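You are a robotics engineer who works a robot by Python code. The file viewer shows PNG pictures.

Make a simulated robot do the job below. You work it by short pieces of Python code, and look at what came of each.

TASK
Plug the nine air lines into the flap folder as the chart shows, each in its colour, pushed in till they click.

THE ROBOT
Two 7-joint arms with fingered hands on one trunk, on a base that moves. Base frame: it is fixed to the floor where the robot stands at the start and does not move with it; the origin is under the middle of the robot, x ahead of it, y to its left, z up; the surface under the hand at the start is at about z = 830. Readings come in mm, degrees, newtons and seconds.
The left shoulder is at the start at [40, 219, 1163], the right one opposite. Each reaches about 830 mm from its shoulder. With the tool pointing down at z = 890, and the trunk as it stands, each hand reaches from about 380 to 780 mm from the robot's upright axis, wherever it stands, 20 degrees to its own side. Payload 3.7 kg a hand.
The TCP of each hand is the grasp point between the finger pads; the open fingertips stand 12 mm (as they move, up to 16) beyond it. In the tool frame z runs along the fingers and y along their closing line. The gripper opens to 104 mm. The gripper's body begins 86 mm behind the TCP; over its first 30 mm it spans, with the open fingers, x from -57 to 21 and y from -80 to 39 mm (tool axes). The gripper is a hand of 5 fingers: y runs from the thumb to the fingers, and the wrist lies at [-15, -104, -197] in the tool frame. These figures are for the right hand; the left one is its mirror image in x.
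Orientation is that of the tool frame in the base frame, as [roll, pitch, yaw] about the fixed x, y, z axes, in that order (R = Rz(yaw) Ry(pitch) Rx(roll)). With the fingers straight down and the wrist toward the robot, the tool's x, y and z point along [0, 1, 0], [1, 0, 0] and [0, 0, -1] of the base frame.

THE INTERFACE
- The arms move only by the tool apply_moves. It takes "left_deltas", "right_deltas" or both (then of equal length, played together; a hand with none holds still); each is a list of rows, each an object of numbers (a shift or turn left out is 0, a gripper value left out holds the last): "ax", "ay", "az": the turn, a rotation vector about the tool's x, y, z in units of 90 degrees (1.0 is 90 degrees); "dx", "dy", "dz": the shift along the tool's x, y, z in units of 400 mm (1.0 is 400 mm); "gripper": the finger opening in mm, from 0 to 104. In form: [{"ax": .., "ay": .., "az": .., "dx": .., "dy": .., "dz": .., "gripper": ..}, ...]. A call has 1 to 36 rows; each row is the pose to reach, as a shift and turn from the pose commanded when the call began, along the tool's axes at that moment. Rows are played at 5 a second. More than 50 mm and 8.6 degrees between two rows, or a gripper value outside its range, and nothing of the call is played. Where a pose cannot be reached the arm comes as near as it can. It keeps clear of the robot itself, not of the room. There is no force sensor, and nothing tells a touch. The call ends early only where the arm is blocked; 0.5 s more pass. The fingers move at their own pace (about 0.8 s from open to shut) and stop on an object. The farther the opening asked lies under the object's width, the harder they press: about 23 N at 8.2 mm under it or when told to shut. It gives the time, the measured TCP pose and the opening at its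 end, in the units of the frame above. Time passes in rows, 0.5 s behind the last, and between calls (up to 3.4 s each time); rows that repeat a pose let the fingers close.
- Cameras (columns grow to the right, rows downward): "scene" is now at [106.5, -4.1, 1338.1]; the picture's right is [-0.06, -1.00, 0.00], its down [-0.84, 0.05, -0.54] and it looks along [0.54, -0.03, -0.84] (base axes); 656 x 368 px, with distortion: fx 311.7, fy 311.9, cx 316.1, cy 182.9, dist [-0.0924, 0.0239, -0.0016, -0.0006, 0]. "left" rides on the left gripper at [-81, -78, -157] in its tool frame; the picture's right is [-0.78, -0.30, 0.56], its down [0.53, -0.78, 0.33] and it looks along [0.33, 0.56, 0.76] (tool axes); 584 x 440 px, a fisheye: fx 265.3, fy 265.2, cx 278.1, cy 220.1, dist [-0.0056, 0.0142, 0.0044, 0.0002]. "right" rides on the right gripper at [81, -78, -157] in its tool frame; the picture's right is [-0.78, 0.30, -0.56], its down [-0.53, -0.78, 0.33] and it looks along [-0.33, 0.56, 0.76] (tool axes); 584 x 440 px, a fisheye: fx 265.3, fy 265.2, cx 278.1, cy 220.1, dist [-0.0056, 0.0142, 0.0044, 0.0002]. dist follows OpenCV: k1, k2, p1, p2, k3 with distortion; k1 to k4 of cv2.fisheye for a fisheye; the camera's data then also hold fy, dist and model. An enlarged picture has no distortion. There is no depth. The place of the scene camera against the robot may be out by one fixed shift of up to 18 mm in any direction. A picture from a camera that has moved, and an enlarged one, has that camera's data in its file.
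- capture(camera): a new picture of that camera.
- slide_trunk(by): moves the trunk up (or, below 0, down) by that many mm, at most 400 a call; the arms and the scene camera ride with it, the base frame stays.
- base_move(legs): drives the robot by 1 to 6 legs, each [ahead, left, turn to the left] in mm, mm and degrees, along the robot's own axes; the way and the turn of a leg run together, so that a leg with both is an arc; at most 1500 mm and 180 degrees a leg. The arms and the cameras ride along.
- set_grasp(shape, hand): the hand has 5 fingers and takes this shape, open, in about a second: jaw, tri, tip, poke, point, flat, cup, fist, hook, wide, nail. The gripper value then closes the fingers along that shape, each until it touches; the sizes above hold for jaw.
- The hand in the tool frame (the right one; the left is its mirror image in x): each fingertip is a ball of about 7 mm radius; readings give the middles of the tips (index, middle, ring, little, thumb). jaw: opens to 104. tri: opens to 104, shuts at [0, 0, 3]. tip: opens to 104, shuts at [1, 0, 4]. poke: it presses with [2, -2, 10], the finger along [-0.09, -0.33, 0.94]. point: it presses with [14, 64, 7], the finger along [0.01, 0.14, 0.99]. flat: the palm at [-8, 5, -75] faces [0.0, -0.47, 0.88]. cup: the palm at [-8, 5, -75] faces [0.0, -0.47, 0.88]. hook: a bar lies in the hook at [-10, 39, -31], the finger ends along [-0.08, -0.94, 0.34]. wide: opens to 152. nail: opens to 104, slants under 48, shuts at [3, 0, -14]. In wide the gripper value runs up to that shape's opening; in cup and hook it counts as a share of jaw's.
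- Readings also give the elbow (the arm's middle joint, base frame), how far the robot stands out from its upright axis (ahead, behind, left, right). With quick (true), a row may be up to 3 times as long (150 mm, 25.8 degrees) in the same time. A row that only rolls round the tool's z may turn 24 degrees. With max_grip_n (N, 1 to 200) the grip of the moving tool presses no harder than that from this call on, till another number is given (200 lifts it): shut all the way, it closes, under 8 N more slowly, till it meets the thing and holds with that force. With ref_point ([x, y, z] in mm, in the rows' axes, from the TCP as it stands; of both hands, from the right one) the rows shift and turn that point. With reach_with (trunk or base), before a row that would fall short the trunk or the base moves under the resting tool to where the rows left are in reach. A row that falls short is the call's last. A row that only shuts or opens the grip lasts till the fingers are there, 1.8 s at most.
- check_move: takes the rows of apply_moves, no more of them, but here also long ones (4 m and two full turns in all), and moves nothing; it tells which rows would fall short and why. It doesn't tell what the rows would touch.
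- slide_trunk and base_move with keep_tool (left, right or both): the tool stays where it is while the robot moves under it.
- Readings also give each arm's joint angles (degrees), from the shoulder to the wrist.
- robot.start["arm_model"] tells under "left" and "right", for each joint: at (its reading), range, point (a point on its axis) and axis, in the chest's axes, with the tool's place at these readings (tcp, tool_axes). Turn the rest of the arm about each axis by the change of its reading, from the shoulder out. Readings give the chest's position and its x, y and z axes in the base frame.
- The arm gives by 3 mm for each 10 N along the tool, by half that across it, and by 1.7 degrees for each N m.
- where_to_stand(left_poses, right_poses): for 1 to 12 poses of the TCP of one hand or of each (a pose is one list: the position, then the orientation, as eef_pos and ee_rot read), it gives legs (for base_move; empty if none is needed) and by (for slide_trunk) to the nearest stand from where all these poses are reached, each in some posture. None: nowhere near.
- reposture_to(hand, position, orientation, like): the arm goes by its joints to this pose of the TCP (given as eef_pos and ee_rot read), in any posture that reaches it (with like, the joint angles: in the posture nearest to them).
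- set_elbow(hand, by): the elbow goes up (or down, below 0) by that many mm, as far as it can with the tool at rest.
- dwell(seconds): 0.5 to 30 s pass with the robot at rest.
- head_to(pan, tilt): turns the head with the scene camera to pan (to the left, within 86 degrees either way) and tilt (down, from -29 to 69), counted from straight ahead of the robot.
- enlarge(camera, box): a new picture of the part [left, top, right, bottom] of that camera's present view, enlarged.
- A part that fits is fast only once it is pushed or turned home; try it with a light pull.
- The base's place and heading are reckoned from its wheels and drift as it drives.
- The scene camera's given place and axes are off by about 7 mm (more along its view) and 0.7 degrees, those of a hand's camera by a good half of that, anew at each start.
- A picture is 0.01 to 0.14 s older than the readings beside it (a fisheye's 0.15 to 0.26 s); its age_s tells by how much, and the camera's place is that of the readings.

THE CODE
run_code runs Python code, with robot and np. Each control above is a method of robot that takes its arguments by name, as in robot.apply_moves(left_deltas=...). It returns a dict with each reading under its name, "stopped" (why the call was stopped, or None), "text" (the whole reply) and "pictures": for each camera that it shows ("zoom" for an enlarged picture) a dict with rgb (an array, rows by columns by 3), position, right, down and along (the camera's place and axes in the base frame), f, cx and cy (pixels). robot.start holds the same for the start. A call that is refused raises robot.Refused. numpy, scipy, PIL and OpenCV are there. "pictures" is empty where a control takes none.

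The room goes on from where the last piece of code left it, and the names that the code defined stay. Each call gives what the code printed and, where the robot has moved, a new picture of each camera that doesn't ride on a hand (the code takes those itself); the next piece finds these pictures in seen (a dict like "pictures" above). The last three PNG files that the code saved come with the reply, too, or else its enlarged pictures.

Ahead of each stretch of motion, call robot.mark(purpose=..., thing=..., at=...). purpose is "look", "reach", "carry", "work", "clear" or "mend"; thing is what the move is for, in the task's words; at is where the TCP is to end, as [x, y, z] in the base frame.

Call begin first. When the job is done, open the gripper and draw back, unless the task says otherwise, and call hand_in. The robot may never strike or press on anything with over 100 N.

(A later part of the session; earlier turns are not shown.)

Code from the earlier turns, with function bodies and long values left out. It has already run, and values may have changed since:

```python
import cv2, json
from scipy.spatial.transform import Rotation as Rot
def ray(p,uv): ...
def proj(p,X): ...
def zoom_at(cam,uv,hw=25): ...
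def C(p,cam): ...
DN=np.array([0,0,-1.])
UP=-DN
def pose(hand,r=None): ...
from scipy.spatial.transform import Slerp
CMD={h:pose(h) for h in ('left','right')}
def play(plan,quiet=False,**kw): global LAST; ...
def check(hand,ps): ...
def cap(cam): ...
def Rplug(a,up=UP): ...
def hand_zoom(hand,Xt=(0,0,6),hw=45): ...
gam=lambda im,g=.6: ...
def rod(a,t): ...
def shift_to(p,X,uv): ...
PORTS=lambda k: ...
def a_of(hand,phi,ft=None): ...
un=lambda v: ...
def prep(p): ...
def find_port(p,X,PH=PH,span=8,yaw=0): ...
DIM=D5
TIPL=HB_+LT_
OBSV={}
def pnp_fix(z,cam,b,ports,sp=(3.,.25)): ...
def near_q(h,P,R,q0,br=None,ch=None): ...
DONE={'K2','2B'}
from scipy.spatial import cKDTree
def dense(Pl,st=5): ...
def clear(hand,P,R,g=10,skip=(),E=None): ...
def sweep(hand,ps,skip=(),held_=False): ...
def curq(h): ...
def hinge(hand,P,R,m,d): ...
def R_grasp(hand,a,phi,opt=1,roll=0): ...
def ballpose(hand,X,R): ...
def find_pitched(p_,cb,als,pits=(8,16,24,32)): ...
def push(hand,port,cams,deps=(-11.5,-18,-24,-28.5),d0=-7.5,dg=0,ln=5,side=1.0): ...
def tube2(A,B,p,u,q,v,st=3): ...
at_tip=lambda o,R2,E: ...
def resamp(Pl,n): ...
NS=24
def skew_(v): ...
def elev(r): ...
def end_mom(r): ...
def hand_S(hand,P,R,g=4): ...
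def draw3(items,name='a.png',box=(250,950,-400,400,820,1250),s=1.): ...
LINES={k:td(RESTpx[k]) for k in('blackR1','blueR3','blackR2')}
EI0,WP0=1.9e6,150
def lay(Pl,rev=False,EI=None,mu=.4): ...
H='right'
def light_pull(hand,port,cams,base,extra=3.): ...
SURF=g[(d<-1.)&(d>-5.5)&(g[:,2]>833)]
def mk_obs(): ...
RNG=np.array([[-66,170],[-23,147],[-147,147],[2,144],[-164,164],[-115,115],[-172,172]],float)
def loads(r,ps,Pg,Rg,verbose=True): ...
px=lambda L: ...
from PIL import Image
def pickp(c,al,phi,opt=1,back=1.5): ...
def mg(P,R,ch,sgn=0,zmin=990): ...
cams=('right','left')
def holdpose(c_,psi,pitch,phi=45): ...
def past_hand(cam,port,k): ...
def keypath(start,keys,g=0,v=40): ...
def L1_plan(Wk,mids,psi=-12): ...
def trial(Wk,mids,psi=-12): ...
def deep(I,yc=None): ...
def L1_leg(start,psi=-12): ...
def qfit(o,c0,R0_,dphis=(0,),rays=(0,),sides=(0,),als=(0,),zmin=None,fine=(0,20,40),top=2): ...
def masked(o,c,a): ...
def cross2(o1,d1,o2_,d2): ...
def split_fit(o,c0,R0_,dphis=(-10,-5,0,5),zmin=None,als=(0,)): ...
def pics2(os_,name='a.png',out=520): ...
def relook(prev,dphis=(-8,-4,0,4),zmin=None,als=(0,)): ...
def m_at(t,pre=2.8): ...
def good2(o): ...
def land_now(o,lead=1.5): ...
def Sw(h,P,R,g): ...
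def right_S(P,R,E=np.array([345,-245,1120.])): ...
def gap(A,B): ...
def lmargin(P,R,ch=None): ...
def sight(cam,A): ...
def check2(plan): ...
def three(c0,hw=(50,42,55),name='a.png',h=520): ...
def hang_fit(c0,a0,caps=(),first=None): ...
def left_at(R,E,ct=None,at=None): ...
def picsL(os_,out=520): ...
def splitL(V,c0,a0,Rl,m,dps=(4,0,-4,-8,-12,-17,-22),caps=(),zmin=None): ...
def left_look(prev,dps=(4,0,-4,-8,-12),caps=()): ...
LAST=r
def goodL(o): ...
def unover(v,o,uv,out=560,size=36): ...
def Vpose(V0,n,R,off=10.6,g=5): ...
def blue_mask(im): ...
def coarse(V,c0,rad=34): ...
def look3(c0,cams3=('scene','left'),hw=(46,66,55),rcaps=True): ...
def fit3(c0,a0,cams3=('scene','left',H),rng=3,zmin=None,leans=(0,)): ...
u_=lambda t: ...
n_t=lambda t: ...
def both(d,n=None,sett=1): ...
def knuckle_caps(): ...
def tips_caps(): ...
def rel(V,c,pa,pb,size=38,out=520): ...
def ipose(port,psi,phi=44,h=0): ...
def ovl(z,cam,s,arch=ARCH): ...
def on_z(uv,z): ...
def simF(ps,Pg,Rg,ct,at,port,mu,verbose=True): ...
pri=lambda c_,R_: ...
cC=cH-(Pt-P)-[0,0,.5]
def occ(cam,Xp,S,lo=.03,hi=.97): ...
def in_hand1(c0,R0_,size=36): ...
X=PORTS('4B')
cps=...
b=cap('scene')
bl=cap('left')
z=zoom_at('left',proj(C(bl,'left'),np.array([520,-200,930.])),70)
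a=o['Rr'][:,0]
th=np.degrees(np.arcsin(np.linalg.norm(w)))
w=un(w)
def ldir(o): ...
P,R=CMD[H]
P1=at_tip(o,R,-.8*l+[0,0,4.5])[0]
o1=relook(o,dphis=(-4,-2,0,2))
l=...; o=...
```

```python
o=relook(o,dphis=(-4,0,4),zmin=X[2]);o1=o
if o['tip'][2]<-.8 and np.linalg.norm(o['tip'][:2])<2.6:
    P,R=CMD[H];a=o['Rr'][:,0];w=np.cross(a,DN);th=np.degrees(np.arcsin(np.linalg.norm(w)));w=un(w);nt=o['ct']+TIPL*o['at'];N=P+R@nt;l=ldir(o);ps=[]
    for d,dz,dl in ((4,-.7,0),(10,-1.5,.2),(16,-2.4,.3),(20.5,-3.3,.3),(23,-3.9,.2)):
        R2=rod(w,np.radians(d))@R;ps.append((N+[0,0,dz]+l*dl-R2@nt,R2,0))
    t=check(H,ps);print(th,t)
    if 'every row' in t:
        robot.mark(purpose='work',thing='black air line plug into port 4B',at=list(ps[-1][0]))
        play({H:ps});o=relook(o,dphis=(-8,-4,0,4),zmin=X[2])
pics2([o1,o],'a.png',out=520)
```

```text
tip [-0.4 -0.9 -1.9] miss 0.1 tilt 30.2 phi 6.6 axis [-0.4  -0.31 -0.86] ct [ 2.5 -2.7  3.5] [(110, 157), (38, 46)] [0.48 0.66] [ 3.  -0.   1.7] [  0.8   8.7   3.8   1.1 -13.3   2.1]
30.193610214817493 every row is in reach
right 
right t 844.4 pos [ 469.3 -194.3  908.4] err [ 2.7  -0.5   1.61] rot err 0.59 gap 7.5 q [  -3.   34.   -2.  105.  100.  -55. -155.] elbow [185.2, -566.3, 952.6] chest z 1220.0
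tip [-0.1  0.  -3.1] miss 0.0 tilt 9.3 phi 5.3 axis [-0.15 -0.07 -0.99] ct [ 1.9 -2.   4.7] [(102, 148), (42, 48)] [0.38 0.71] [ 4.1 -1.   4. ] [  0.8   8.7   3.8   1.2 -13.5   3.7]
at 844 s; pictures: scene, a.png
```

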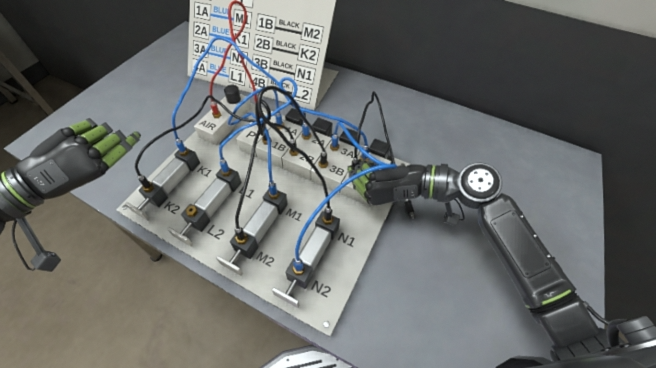

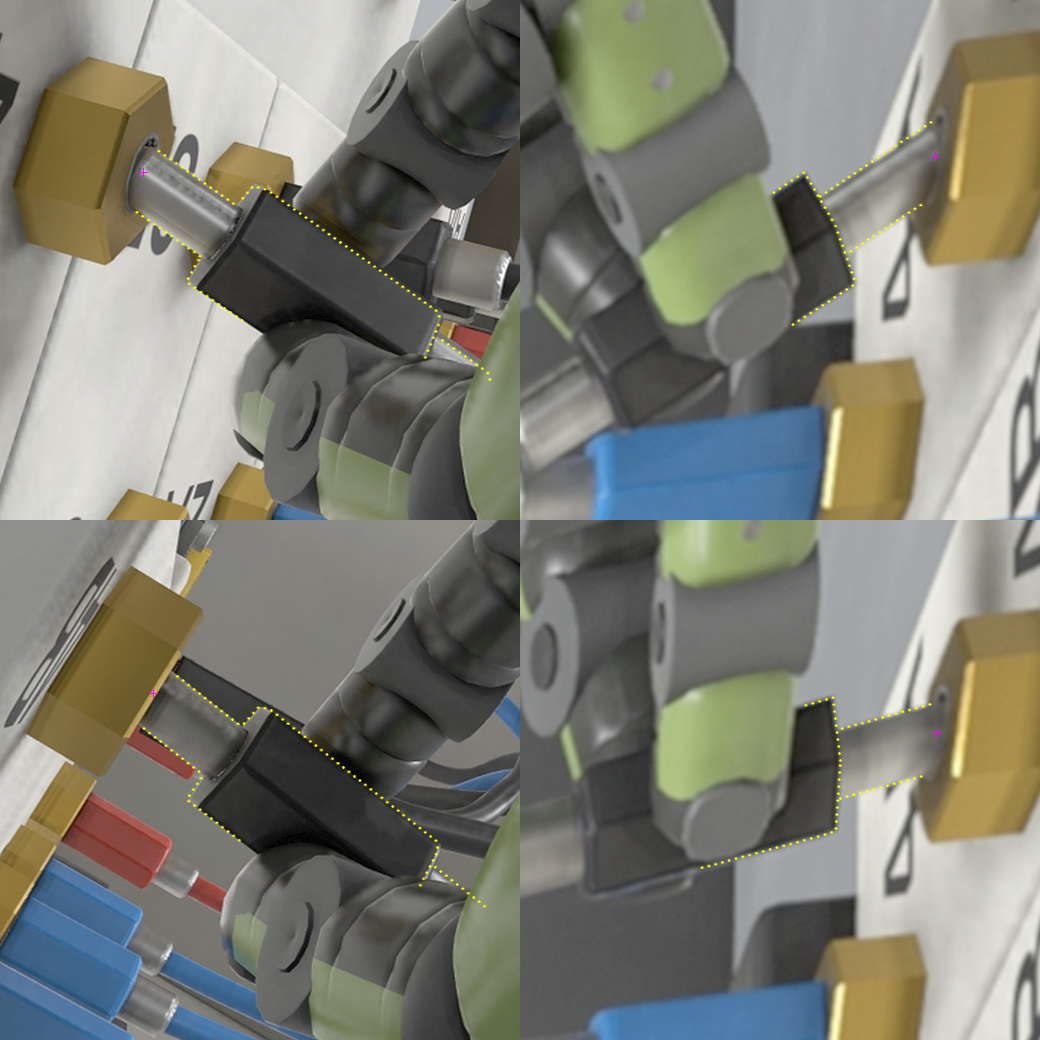

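```python
o=relook(o,dphis=(-4,0,4),zmin=X[2]);o1=o
if o['tip'][2]<-2.2 and np.linalg.norm(o['tip'][:2])<2:
    P,R=CMD[H];m_=o['ft'][[0,4]].mean(0);dxy=(X-o['c'])*[1,1,0];print(dxy)
    P1=P+dxy*.5+[0,0,-1];P2=P+dxy*.95+[0,0,-2.3];ps=[(P1,R,0),(P2,R,0)]
    for dg,dz in ((5,-.8),(10,-1.6),(15,-2.4)):
        Pa,Ra=hinge(H,P2,R,m_,dg);ps.append((Pa+[0,0,dz],Ra,0))
    t=check(H,ps);print(t,np.degrees(np.arcsin(-ps[-1][1][2,2])),np.degrees(np.arcsin(ps[-1][1][2,1])))
    if 'every row' in t:
        play({H:ps});oo=dict(o);oo['Rr']=CMD[H][1]@R.T@rod(R[:,1],0)@o['Rr'];oo['R']=CMD[H][1];oo['Rr']=Rplug(DN,o['Rr'][:,1])
        o=relook(oo,dphis=(-6,-3,0,3),zmin=X[2])
pics2([o1,o],'a.png',out=520)
```

```text
tip [-0.1  0.  -3.1] miss 0.2 tilt 9.2 phi 5.5 axis [-0.15 -0.06 -0.99] ct [ 1.6 -2.1  4.4] [(99, 148), (43, 48)] [0.37 0.71] [ 4.3 -1.   3.6] [  0.8   8.7   3.8   1.2 -13.5   3.7]
[-3.92 -1.61 -0.  ]
every row is in reach
right  28.500818347489066 -5.56718872696364
right t 846.1 pos [ 466.9 -195.7  905.6] err [ 3.71 -0.88  2.7 ] rot err 0.60 gap 6.8 q [   3.   40.   -8.  109.   89.  -57. -131.] elbow [221.7, -583.2, 976.3] chest z 1220.0
tip [ 0.1 -0.2 -7.4] miss 0.6 tilt 2.9 phi 25.8 axis [-0.03 -0.04 -1.  ] ct [ 0.2 -2.4  4.6] [(85, 123), (36, 42)] [0.41 0.72] [ 4.5 -0.6  3.3] [  0.8   8.7   3.8   0.9 -13.2   3.8]
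at 846 s; pictures: scene, a.png
```

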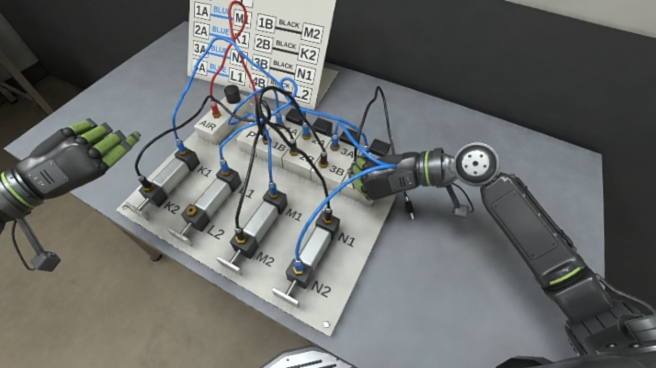

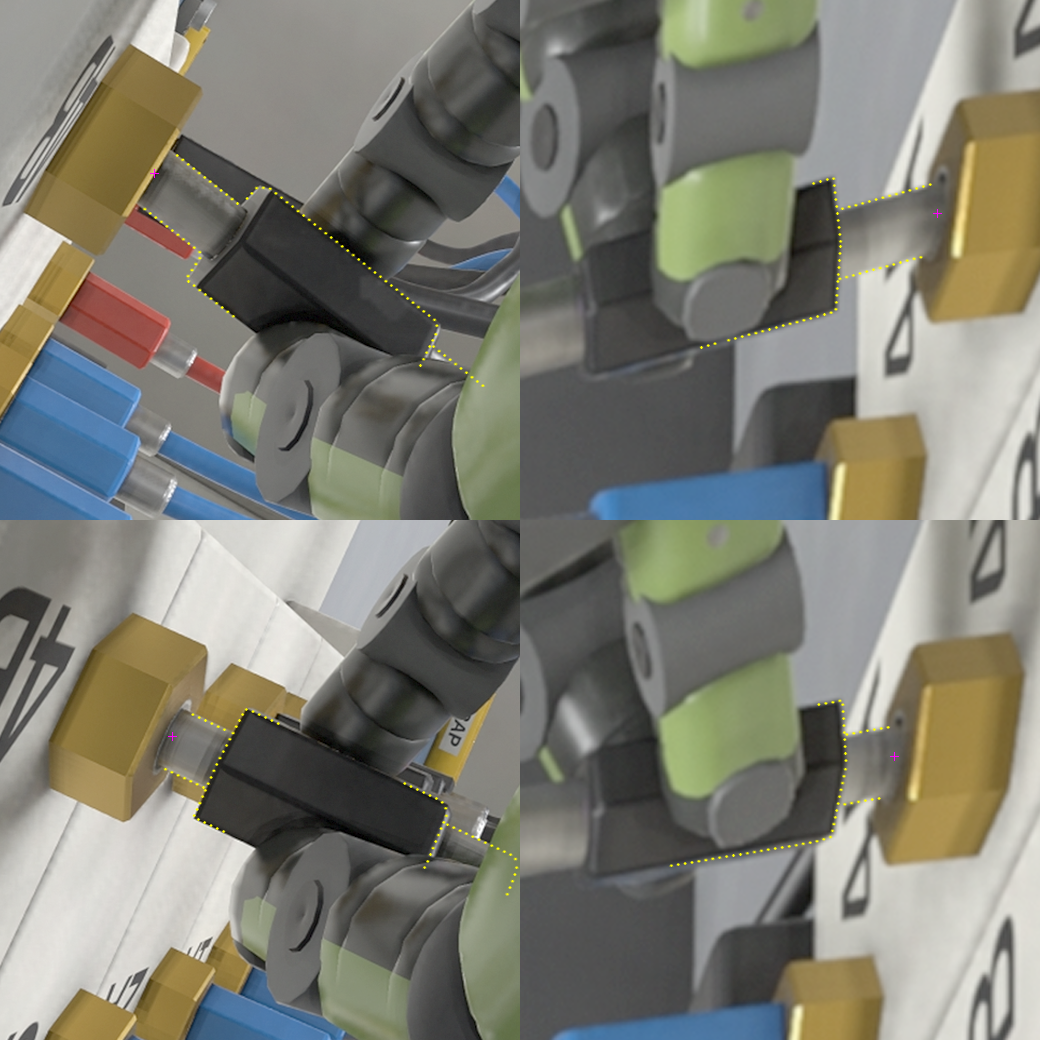

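```python
base=np.array([2.2,-.9,.6])
o=push(H,'4B',cams,deps=(-13,-18,-22.5,-26.5),d0=-9.3,dg=6,ln=9,side=.5)
def seam_pics(k,name='a.png'):
    Xk=PORTS(k);P,R=pose(H);z=hand_zoom(H,R.T@(Xk+[0,0,8]-P),34);bl=cap('left');z2=zoom_at('left',proj(C(bl,'left'),Xk+[0,0,12]),20)
    Image.fromarray(np.hstack([gam(cv2.resize(z['rgb'],(700,700),interpolation=cv2.INTER_CUBIC),.6),gam(cv2.resize(z2['rgb'],(700,700),interpolation=cv2.INTER_CUBIC),.6)])).save(name)
seam_pics('4B')
```

```text
right t 847.3 pos [ 466.1 -197.2  895.4] err [ 2.04 -2.01  9.07] rot err 1.31 gap 6.4 q [   5.   39.   -8.  103.   96.  -61. -129.] elbow [227.4, -574.4, 971.9] chest z 1218.0
depth -13.5 axis [-0.02 -0.03 -1.  ] [(54, 106), (35, 66)] q [0.36 0.61] tips [  0.8   8.7   3.8  -3.3 -11.9   2.7] along [2.8, 0.1] phi 32
at 847 s; pictures: scene, a.png
```

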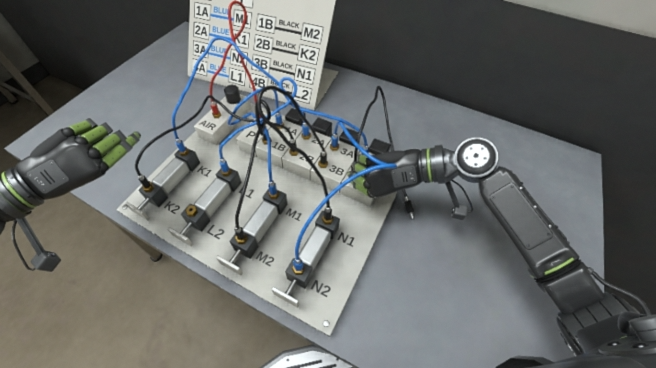

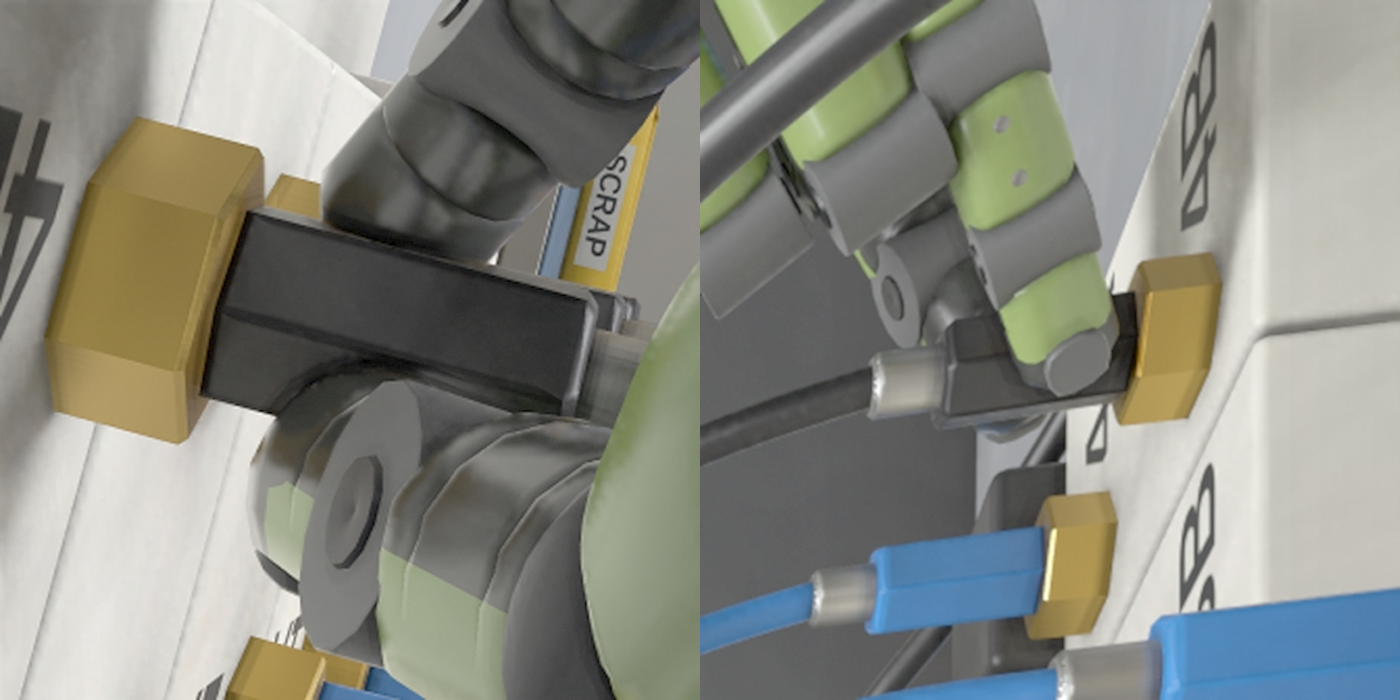

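```python
o=light_pull(H,'4B',cams,base,3);seam_pics('4B')
b=cap('scene');OBSV['scene']=b;q=C(b,'scene');d=ray(q,np.array([409,207.]));c0=q['position']+d*(830-q['position'][2])/d[2];print(c0)
z=zoom_at('scene',proj(q,np.array([520,-250,880.])),105);zT=z;Image.fromarray(gam(cv2.resize(z['rgb'],None,fx=2,fy=2,interpolation=cv2.INTER_CUBIC),.75)).save('b.png')
bl=cap('left');zU=zoom_at('left',proj(C(bl,'left'),np.array([560,-180,920.])),70);Image.fromarray(gam(cv2.resize(zU['rgb'],None,fx=1.8,fy=1.8,interpolation=cv2.INTER_CUBIC),.6)).save('c.png')
```

```text
pull: give [-0.4 -0.2 -0.7] depth -13.6 axis [-0.02 -0.05 -1.  ] [(64, 117), (43, 68)] q [0.41 0.6 ] tips [  0.8   8.7   3.8  -2.  -13.2   2.2] along [1.4, -0.1] phi 31
[ 459.61 -320.44  830.  ]
at 848 s; pictures: scene, a.png, b.png, c.png
```

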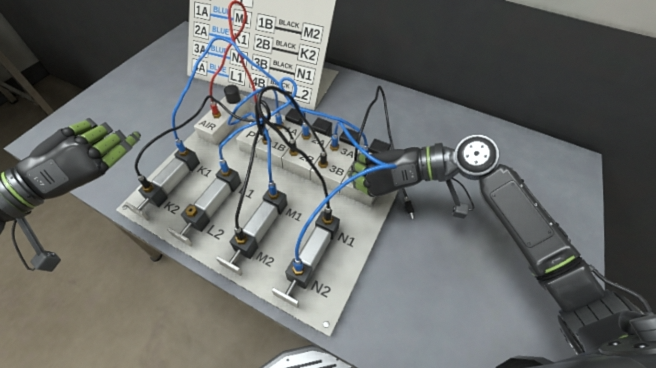

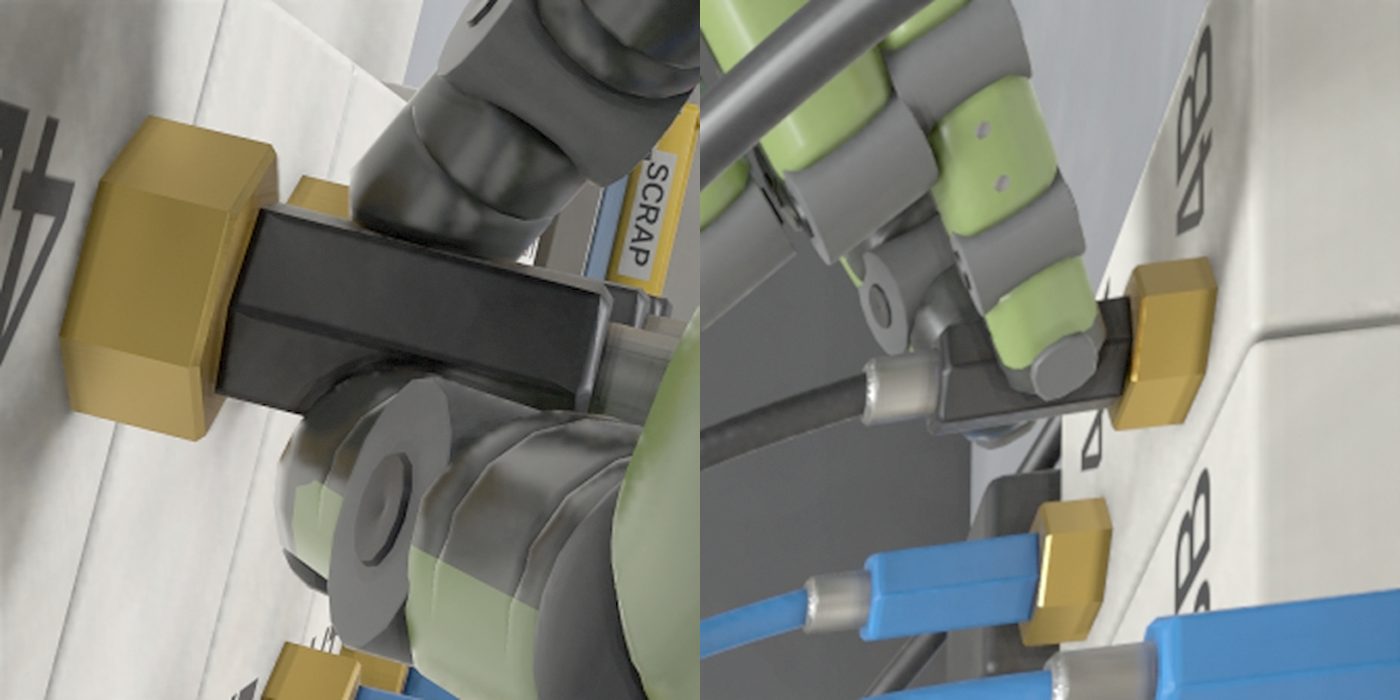

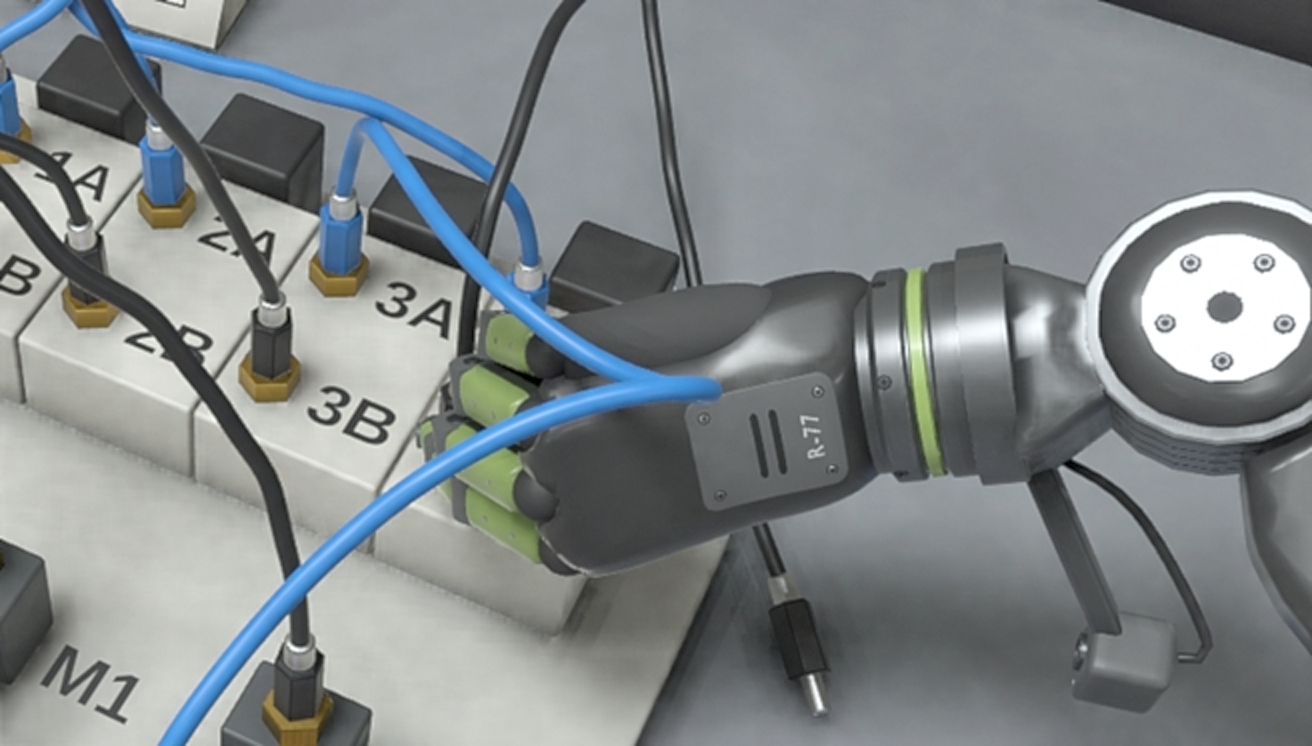

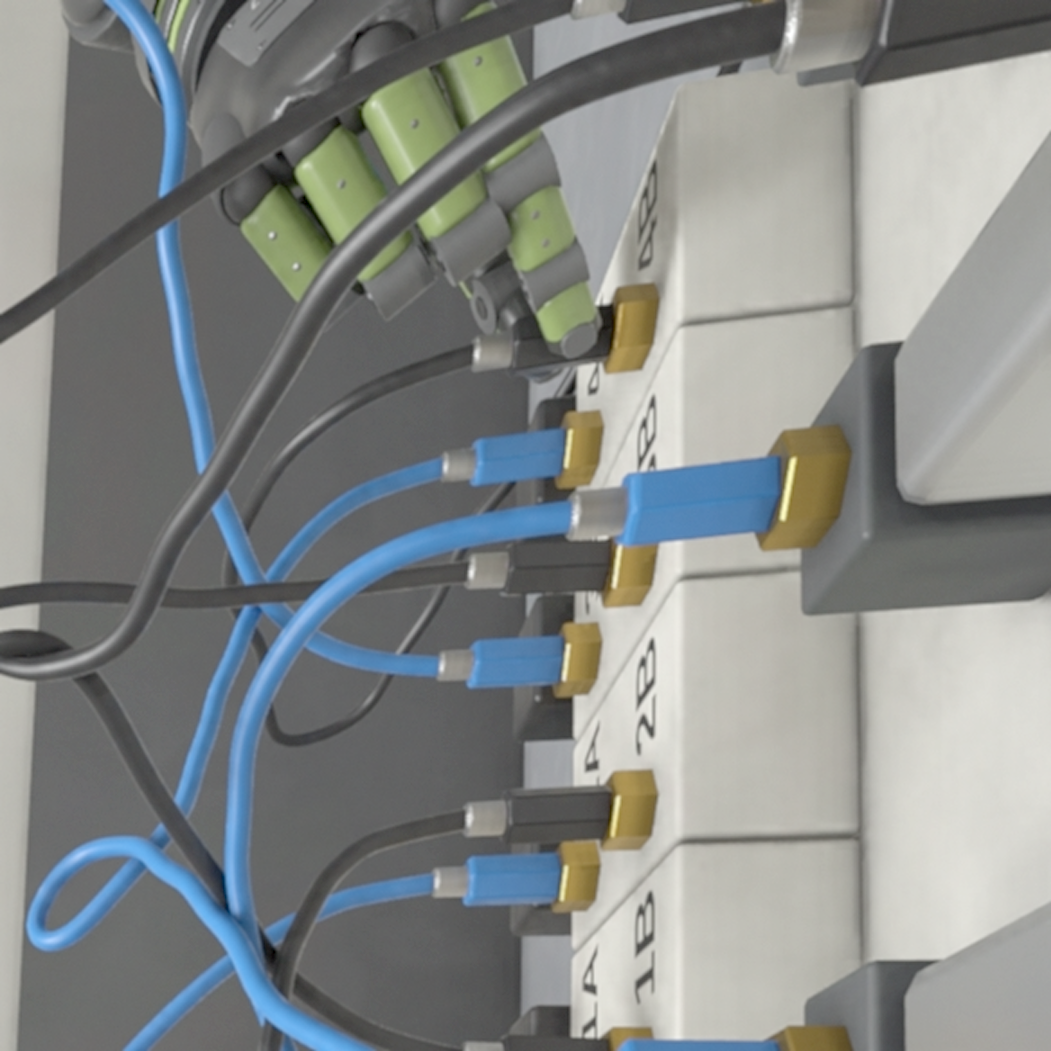

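```python
b=cap('scene');AN=('3B','3A','2A','N2','N1','M1')
pF=prep(pnp_fix(zoom_at('scene',proj(C(b,'scene'),c0),40),'scene',b,AN))
d=ray(C(zT,'scene'),np.array([797,638])/2.-.5);cb=C(zT,'scene')['position']+d*(835-C(zT,'scene')['position'][2])/d[2];print(cb)
cF,RF0,imF=find_pitched(pF,cb,(-155,-145,-135),pits=(4,12,20,28));Image.fromarray(imF).save('a.png')
zT=zoom_at('scene',proj(C(b,'scene'),np.array([580,-210,900.])),130);pT=prep(pnp_fix(zT,'scene',b,AN));Image.fromarray(gam(cv2.resize(zT['rgb'],None,fx=2.4,fy=2.4,interpolation=cv2.INTER_CUBIC),.7)).save('b.png')
pU=prep(C(zU,'left'));uv,q_=find_port(pU,PORTS('4A'),span=14);print(q_);pU=shift_to(pU,PORTS('4A'),uv)
```

```text
scene tied to ['3B', '3A', '2A', 'M1'] [-1.38 -0.6   0.58 -0.04  0.   -0.02]
[ 456.94 -319.61  835.  ]
[ 455.3 -321.9  834.9] [   2.2   17.3 -152.8] [(88, 128)]
[ 454.8 -321.7  835.7] [   2.3   19.  -152.1] [(83, 127)]
[ 458.9 -322.1  831.2] [   2.2    5.2 -157.8] [(71, 122)]
scene tied to ['3B', '3A', '2A', 'M1'] [-1.39 -0.6   0.59 -0.04  0.   -0.02]
0.43416905403137207
at 848 s; pictures: a.png, b.png
```

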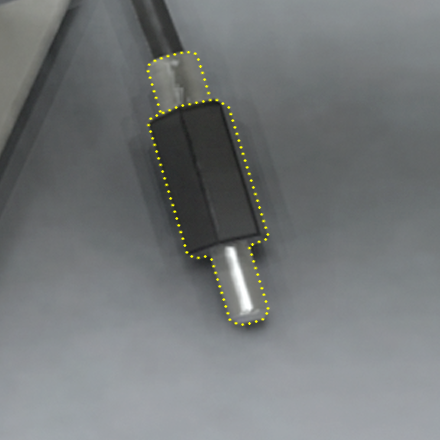

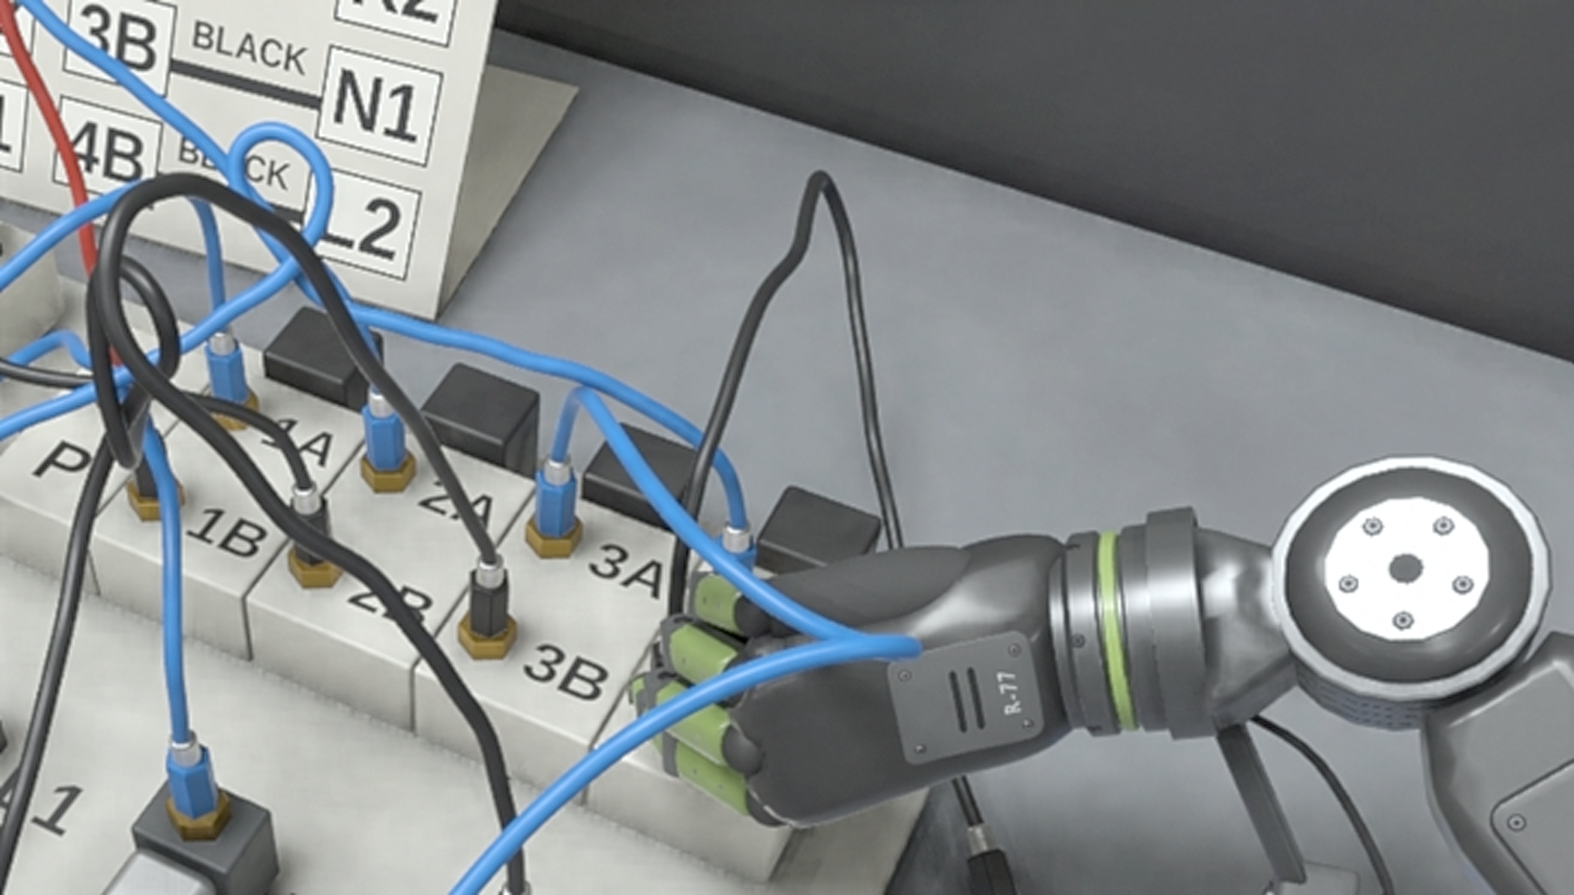

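```python
uS_=np.array([(678,600),(684,540),(700,470),(722,400),(745,330),(765,290),(795,255),(808,210),(820,177),(835,205),(850,260),(862,360),(875,460),(892,540)])/2.4-.5
uL_=np.array([(370,393),(310,432),(268,475),(243,520),(228,575),(240,615),(262,650),(268,700),(280,735),(300,740),(340,725),(380,690),(410,640),(440,590),(470,545),(510,485),(545,430)])/1.8-.5
TB=tube2(X+[0,0,36.5],cF-RF0[:,0]*22.8,pT,uS_,pU,uL_)
# model: same hand path, then the hand's final yaw
Pg0,Rg0=pickp(cC,80.6,36);ct0,at0=np.array([.6,-2.2,4.4]),a_of(H,36);items=[(TB,(0,0,0),3)];MOD={}
for EI,col in ((1.9e6,(255,0,0)),(4e6,(0,160,0)),(8e6,(0,0,255)),(2e7,(255,0,255))):
    EI_=EI0;EI0=EI
    try: r=simF(cps,Pg0,Rg0,ct0,at0,'4B',.5)
    finally: EI0=EI_
    MOD[EI]=r;items.append((r.X,col,1));print(EI,np.sqrt((cKDTree(dense(TB,2)).query(r.X[:NS+1])[0]**2).mean()).round(1))
draw3(items,box=(350,800,-450,50,820,1100),s=1.8);print(r.l*NS)
```

```text
length 494 miss 0.8 max 9.7 [[471, -194, 924], [487, -190, 959], [519, -193, 981], [559, -196, 987], [597, -203, 977], [636, -205, 970], [669, -211, 953], [657, -228, 922], [622, -240, 906], [588, -253, 889], [555, -269, 874], [522, -287, 860], [489, -305, 847]]
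  mu 0.5 hinge 9 18 22 26 29 31 35 36 37 40 37 28 20 17 | [ 17 -46] far [ 426. -318.  827.] az -154 pitch 4 edge 44 apex [ 663. -224.  881.]
1900000.0 32.9
  mu 0.5 hinge 13 26 34 40 47 52 52 51 48 43 34 16 6 4 | [  3 -53] far [ 471. -284.  841.] az -162 pitch 45 edge 2 apex [ 647. -255. 1033.]
4000000.0 48.8
  mu 0.5 hinge 17 40 51 63 62 60 56 52 47 40 30 9 0 -3 | [ -3 -42] far [ 507. -243.  864.] az 160 pitch 80 edge -46 apex [ 557. -271. 1119.]
8000000.0 87.0
  mu 0.5 hinge 29 70 70 69 65 61 57 53 44 31 17 1 0 0 | [  0 -22] far [ 486. -227.  892.] az -177 pitch 83 edge -58 apex [ 511. -225. 1149.]
20000000.0 92.2
492.7370114015346
at 848 s; pictures: a.png
```

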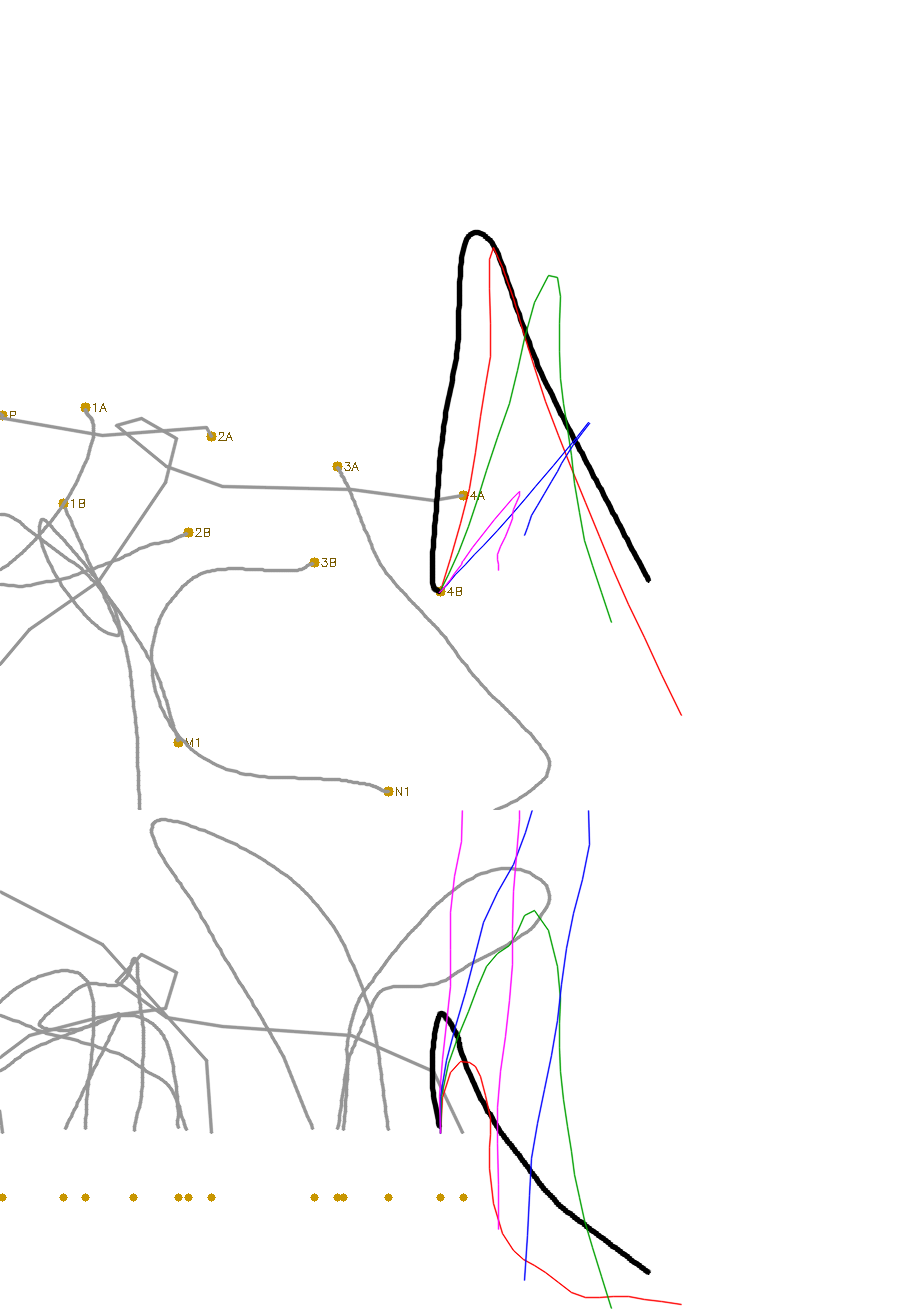

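```python
DONE.add('4B');obsA=mk_obs();r0=MOD[1.9e6];Pn,_=resamp(TB,NS);best_=[]
for EI in (2.4e6,2.8e6,3.2e6,3.7e6):
    for tw in (-30,-15,0,15,30):
        r=r0.copy();r.EI=EI;r.mu=.5;r.obs=obsA;r.R0=rod(UP,np.radians(tw))@np.array([UP,un(r0.R0[:,1]*[1,1,0]),np.cross(UP,un(r0.R0[:,1]*[1,1,0]))]).T;r.P0=X+[0,0,36.5]
        r.step(pin_=[(k,Pn[k]) for k in range(4,NS+1,2)]+[(NS+1,cF)],n=22,fric=False);r.step(n=30)
        e=np.sqrt(((r.X[:NS+1]-Pn)**2).sum(1).mean());best_.append((e,EI,tw,r));print(EI,tw,e.round(1),r.X[25].round(),elev(r))
best_.sort(key=lambda x:x[0]);rB=best_[0][3]
```

```text
2400000.0 -30 18.1 [ 459. -320.  829.] az -149 pitch 14
2400000.0 -15 21.3 [ 458. -319.  829.] az -147 pitch 13
2400000.0 0 22.1 [ 458. -319.  829.] az -147 pitch 13
2400000.0 15 21.4 [ 459. -319.  829.] az -148 pitch 13
2400000.0 30 21.1 [ 459. -319.  829.] az -148 pitch 14
2800000.0 -30 17.3 [ 458. -321.  831.] az -151 pitch 22
2800000.0 -15 13.4 [ 458. -320.  831.] az -150 pitch 20
2800000.0 0 12.8 [ 458. -319.  830.] az -148 pitch 18
2800000.0 15 14.1 [ 458. -319.  830.] az -147 pitch 17
2800000.0 30 13.9 [ 458. -319.  831.] az -147 pitch 18
3200000.0 -30 36.1 [ 458. -323.  835.] az -154 pitch 30
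3200000.0 -15 27.7 [ 458. -322.  834.] az -153 pitch 27
3200000.0 0 20.3 [ 458. -321.  834.] az -151 pitch 25
3200000.0 15 14.2 [ 458. -320.  833.] az -149 pitch 23
3200000.0 30 11.0 [ 458. -319.  833.] az -147 pitch 22
3700000.0 -30 62.1 [ 456. -325.  839.] az -157 pitch 40
3700000.0 -15 51.3 [ 457. -324.  838.] az -156 pitch 36
3700000.0 0 41.8 [ 457. -323.  837.] az -154 pitch 33
3700000.0 15 33.0 [ 457. -322.  836.] az -152 pitch 31
3700000.0 30 21.6 [ 463. -310.  836.] az -150 pitch 30
at 848 s; pictures: none, as the robot has not moved
```

```python
rB=[x for x in best_ if x[1]==2.8e6 and x[2]==0][0][3];X2=PORTS('L2');obsR=obsA;obsN=cKDTree(np.vstack([PORTS(k)+np.array([[0,0,z_] for z_ in range(0,37,4)]) for k in DONE]+[SURF]))
aF=RF0[:,0]
def pickq(c,a,phi,back=1.5): R=R_grasp(H,a,phi);return ballpose(H,np.array(c,float)-a*back,R),R
for f_ in (35,40,45,50):
    P_,R_=pickq(cF,aF,f_);m,q,E=mg(P_,R_,None,sgn=-1,zmin=980);print(f_,int(m),q.round(),E.round(),np.round(clear(H,P_,R_,22)))
phi2=45;Pg2,Rg2=pickq(cF,aF,phi2)
def L2_plan(psi,via,Pg,Rg,phi=45,h=12,v=38):
    keys=[(Pg+[0,0,12],Rg),(Pg+[-6,-8,42],Rg)]+[holdpose(c_,ps_,pt_,phi) for c_,ps_,pt_ in via]+[holdpose(X2+[-6,-4,27+h+26],psi,90,phi),holdpose(X2+[0,0,27+h],psi,90,phi)]
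    return [(keys[0][0],Rg,0)]+keypath(keys[0],keys[1:],v=v)
VIA={'low':lambda p:[([395,-355,950],27,35),([310,-290,1040],25,55),([255,-150,1075],(25+p)/2,72),([262,0,1040],p,86)],
     'high':lambda p:[([410,-355,970],27,30),([360,-300,1090],25,50),([310,-150,1140],(25+p)/2,70),([295,10,1075],p,85)]}
PL2={}
for vn in VIA:
  for p in (0,25,50):
    ps=L2_plan(p,VIA[vn](p),Pg2,Rg2);PL2[vn,p]=ps;print(vn,p,len(ps))
    if p==25: sweep(H,ps)
    for nm,ob in (('rigid',obsR),('none',obsN)):
        obsA=ob;r,L=loads(rB,ps,Pg2,Rg2,verbose=False);PL2[vn,p,nm]=r;print('  ',nm,'hinge',' '.join(map(str,L[::2,0])),'|',L[-1],'apex',r.X[12].round())
obsA=obsR
```

```text
35 37 [ 60.  56. -81.  74. 120. -77. -77.] [ 365. -562. 1124.] [23. 42. 47.  0.]
40 34 [ 69.  52. -96.  68. 129. -78. -80.] [ 382. -541. 1142.] [22. 38. 43.  0.]
45 31 [ 68.  49. -95.  61. 130. -84. -79.] [ 386. -523. 1133.] [18. 35. 42.  0.]
50 25 [  73.   44. -106.   54.  139.  -86.  -82.] [ 397. -496. 1141.] [13. 32. 42.  0.]
low 0 22
   rigid hinge -3 12 26 36 48 58 65 69 67 57 50 44 | [ 44 -67  19] apex [ 402.  -57. 1078.]
   none hinge -3 12 26 36 48 58 65 70 70 63 50 44 | [ 44 -67  19] apex [ 402.  -57. 1078.]
low 25 22
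hard  20 47 84 99 99 99 99 99 99 99 99 99 99 99 99 99 99 99 99 99 77 43
plugs 34 48 75 99 99 99 99 99 99 99 99 99 99 99 99 99 99 99 99 93 80 59
arch  39 52 74 63 52 31 19 27 45 60 64 72 82 93 99 99 96 82 75 71 63 47
tips  99 99 99 99 99 96 77 63 57 56 56 63 73 81 94 98 82 74 77 88 99 96
   rigid hinge -3 12 26 36 48 58 62 59 50 29 11 12 | [ 12 -86  22] apex [ 379.  -67. 1070.]
   none hinge -3 12 26 36 48 58 63 61 50 34 18 12 | [ 12 -86  22] apex [ 379.  -67. 1070.]
low 50 22
   rigid hinge -3 12 26 36 48 57 57 43 19 -12 -28 -28 | [-28 -87  24] apex [ 359.  -76. 1058.]
   none hinge -3 12 26 36 48 57 59 46 19 -8 -23 -28 | [-28 -89  24] apex [ 358.  -76. 1056.]
high 0 24
   rigid hinge -3 10 25 38 52 63 72 77 77 70 58 50 44 | [ 44 -67  19] apex [ 402.  -57. 1078.]
   none hinge -3 10 25 38 52 63 72 77 76 71 62 50 44 | [ 44 -67  19] apex [ 402.  -57. 1078.]
high 25 24
hard  20 46 81 99 99 99 99 99 99 99 99 99 99 99 99 99 99 99 99 99 99 99 76 43
plugs 34 47 70 98 99 99 99 99 99 99 99 99 99 99 99 99 99 99 99 99 99 99 80 59
arch  39 52 74 68 61 50 47 49 49 56 68 78 89 99 98 87 80 81 91 90 83 74 63 47
tips  99 99 99 99 99 90 69 52 42 42 51 62 76 92 81 73 72 81 93 86 87 92 99 96
   rigid hinge -3 10 25 38 52 64 72 73 63 48 29 18 12 | [ 12 -86  22] apex [ 379.  -67. 1070.]
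   none hinge -3 10 25 38 52 64 72 74 65 48 31 18 12 | [ 12 -86  22] apex [ 379.  -67. 1070.]
high 50 24
   rigid hinge -3 10 25 38 52 64 71 66 43 14 -14 -20 -27 | [-27 -88  24] apex [ 362.  -75. 1060.]
   none hinge -3 10 25 38 52 64 71 68 47 12 -11 -23 -28 | [-28 -89  24] apex [ 358.  -76. 1056.]
at 848 s; pictures: none, as the robot has not moved
```

```python
def creepF(ps,Pg,Rg,ct,at,b_,EI=2.8e6,mu=.5,rest=(.8,4,8,12)):
    r=lay(LINES['blackR1'],0,EI,mu);Rrel=Rg.T@r.R0;prev=(Pg,Rg);th=0;out=[]
    def sub(P_,R_,dt,n):
        nonlocal th
        Q=rod(np.array([0,1.,0]),np.radians(th));a_=Q@at;r.obs=(obsA,hand_S(H,P_,R_,12));r.step(P_+R_@(ct-a_*22.8),R_@Q@Rrel,n=n)
        Ms=np.array([r.Rs[i]@(r.kj[i]*r.w[i]) for i in range(4)]);Xs=r.X[:4];A=np.vstack([skew_(Xs[i]-Xs[0]) for i in(1,2,3)]);F=np.linalg.lstsq(A,np.concatenate([Ms[0]-Ms[i] for i in(1,2,3)]),rcond=None)[0]
        u=-(R_@a_);pull=np.cross(Ms[0]+np.cross(u*22.5,F),u);n_=un(np.cross([0,1,0],a_));n_*=np.sign(n_[2]);M=pull@(R_@n_)/1000;th+=M*dt/b_;return M
    for P,R,g in ps:
        sl=Slerp([0,1],Rot.from_matrix([prev[1],R]))
        for t in(.34,.67,1): M=sub(prev[0]+(P-prev[0])*t,sl(t).as_matrix(),.2/3,3)
        prev=(P,R)
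    t=0
    for T in rest:
        while t<T-1e-6: M=sub(P,R,.4,4);t+=.4
        out.append((round(th,1),round(M,1)))
    return out,r
print(rod(np.array([0,1.,0]),.3)@at0,at0)
for b_ in (3,5,8):
    out,r=creepF(cps,Pg0,Rg0,ct0,at0,b_);print(b_,out,r.X[25].round(),elev(r))
```

```text
[0.95 0.   0.32] [0.81 0.   0.59]
3 [(np.float64(58.7), np.float64(32.2)), (np.float64(83.4), np.float64(16.7)), (np.float64(95.7), np.float64(5.8)), (np.float64(100.5), np.float64(1.7))] [ 454. -308.  827.] az -148 pitch 3
5 [(np.float64(34.7), np.float64(20.9)), (np.float64(57.0), np.float64(30.4)), (np.float64(76.8), np.float64(25.6)), (np.float64(89.4), np.float64(10.9))] [ 450. -317.  827.] az -147 pitch 1
8 [(np.float64(23.5), np.float64(30.8)), (np.float64(33.0), np.float64(20.1)), (np.float64(49.5), np.float64(35.3)), (np.float64(64.4), np.float64(26.3))] [ 443. -319.  827.] az -148 pitch 2
at 848 s; pictures: none, as the robot has not moved
```

```python
def creepS(r,ps,Pg,Rg,b_=8,rest=(.8,4,8),ob=None):
    r=r.copy();Rrel=Rg.T@r.Rs[-1];cm=Rg.T@(r.X[NS+1]-Pg);at=Rrel[:,0];prev=(Pg,Rg);th=0;out=[];tr=[]
    def sub(P_,R_,dt,n):
        nonlocal th
        Q=rod(np.array([0,1.,0]),np.radians(th));a_=Q@at;r.obs=(ob or obsR,hand_S(H,P_,R_,12));r.step(hold=(P_+R_@(cm-a_*22.5),R_@Q@Rrel),n=n)
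        Mt,pull,tw,F=end_mom(r);n_=un(np.cross([0,1,0],a_));n_*=np.sign(n_@(Q@un(np.cross([0,1,0],at))*np.sign(np.cross([0,1,0],at)[2])));M=pull@(R_@n_)/1000;th+=M*dt/b_;return M,pull@R_[:,1]/1000
    for P,R,g in ps:
        sl=Slerp([0,1],Rot.from_matrix([prev[1],R]))
        for t in(.34,.67,1): M,S=sub(prev[0]+(P-prev[0])*t,sl(t).as_matrix(),.2/3,4)
        prev=(P,R);tr.append(int(th))
    t=0
    for T in rest:
        while t<T-1e-6: M,S=sub(P,R,.4,6);t+=.4
        out.append('%d(%d,%d)'%(th,M,S))
    return tr[::3],out,r
VIA['yaw']=lambda p:[([395,-355,950],35,35),([310,-290,1040],52,58),([255,-150,1075],58,76),([262,0,1040],(p+55)/2,88)]
VIA['late']=lambda p:[([395,-355,950],30,20),([310,-290,1045],40,30),([255,-150,1085],48,50),([262,0,1050],(p+48)/2,75)]
for vn in ('low','yaw','late'):
  for p in (25,35,45):
    ps=L2_plan(p,VIA[vn](p),Pg2,Rg2);PL2[vn,p]=ps;tr,out,r=creepS(rB,ps,Pg2,Rg2);print(vn,p,len(ps),tr,out,r.X[12].round())
```

```text
low 25 22 [0, 0, 2, 5, 10, 14, 17, 19] ['20(10,-83)', '24(8,-84)', '27(6,-84)'] [ 424.  -42. 1070.]
low 35 22 [0, 0, 2, 5, 10, 14, 16, 17] ['17(-1,-88)', '16(-2,-88)', '15(-1,-88)'] [ 401.  -52. 1069.]
low 45 22 [0, 0, 2, 5, 10, 13, 15, 14] ['13(-16,-89)', '6(-15,-87)', '-1(-19,-88)'] [ 364.  -74. 1061.]
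yaw 25 23 [0, 0, 2, 5, 8, 11, 14, 15] ['17(11,-83)', '21(9,-83)', '26(7,-84)'] [ 423.  -43. 1070.]
yaw 35 23 [0, 0, 2, 5, 8, 11, 13, 14] ['14(-1,-87)', '13(-1,-87)', '12(-1,-87)'] [ 398.  -55. 1069.]
yaw 45 23 [0, 0, 2, 5, 8, 11, 13, 13] ['11(-16,-89)', '5(-16,-87)', '-4(-19,-88)'] [ 358.  -78. 1058.]
late 25 22 [0, 0, 1, 3, 6, 10, 13, 14] ['15(11,-82)', '20(10,-83)', '24(8,-84)'] [ 422.  -43. 1070.]
late 35 22 [0, 0, 1, 3, 6, 10, 12, 13] ['13(-1,-87)', '12(-1,-87)', '11(-1,-87)'] [ 396.  -56. 1070.]
late 45 22 [0, 0, 1, 3, 6, 10, 12, 11] ['10(-15,-88)', '3(-16,-87)', '-5(-19,-89)'] [ 355.  -80. 1056.]
at 848 s; pictures: none, as the robot has not moved
```

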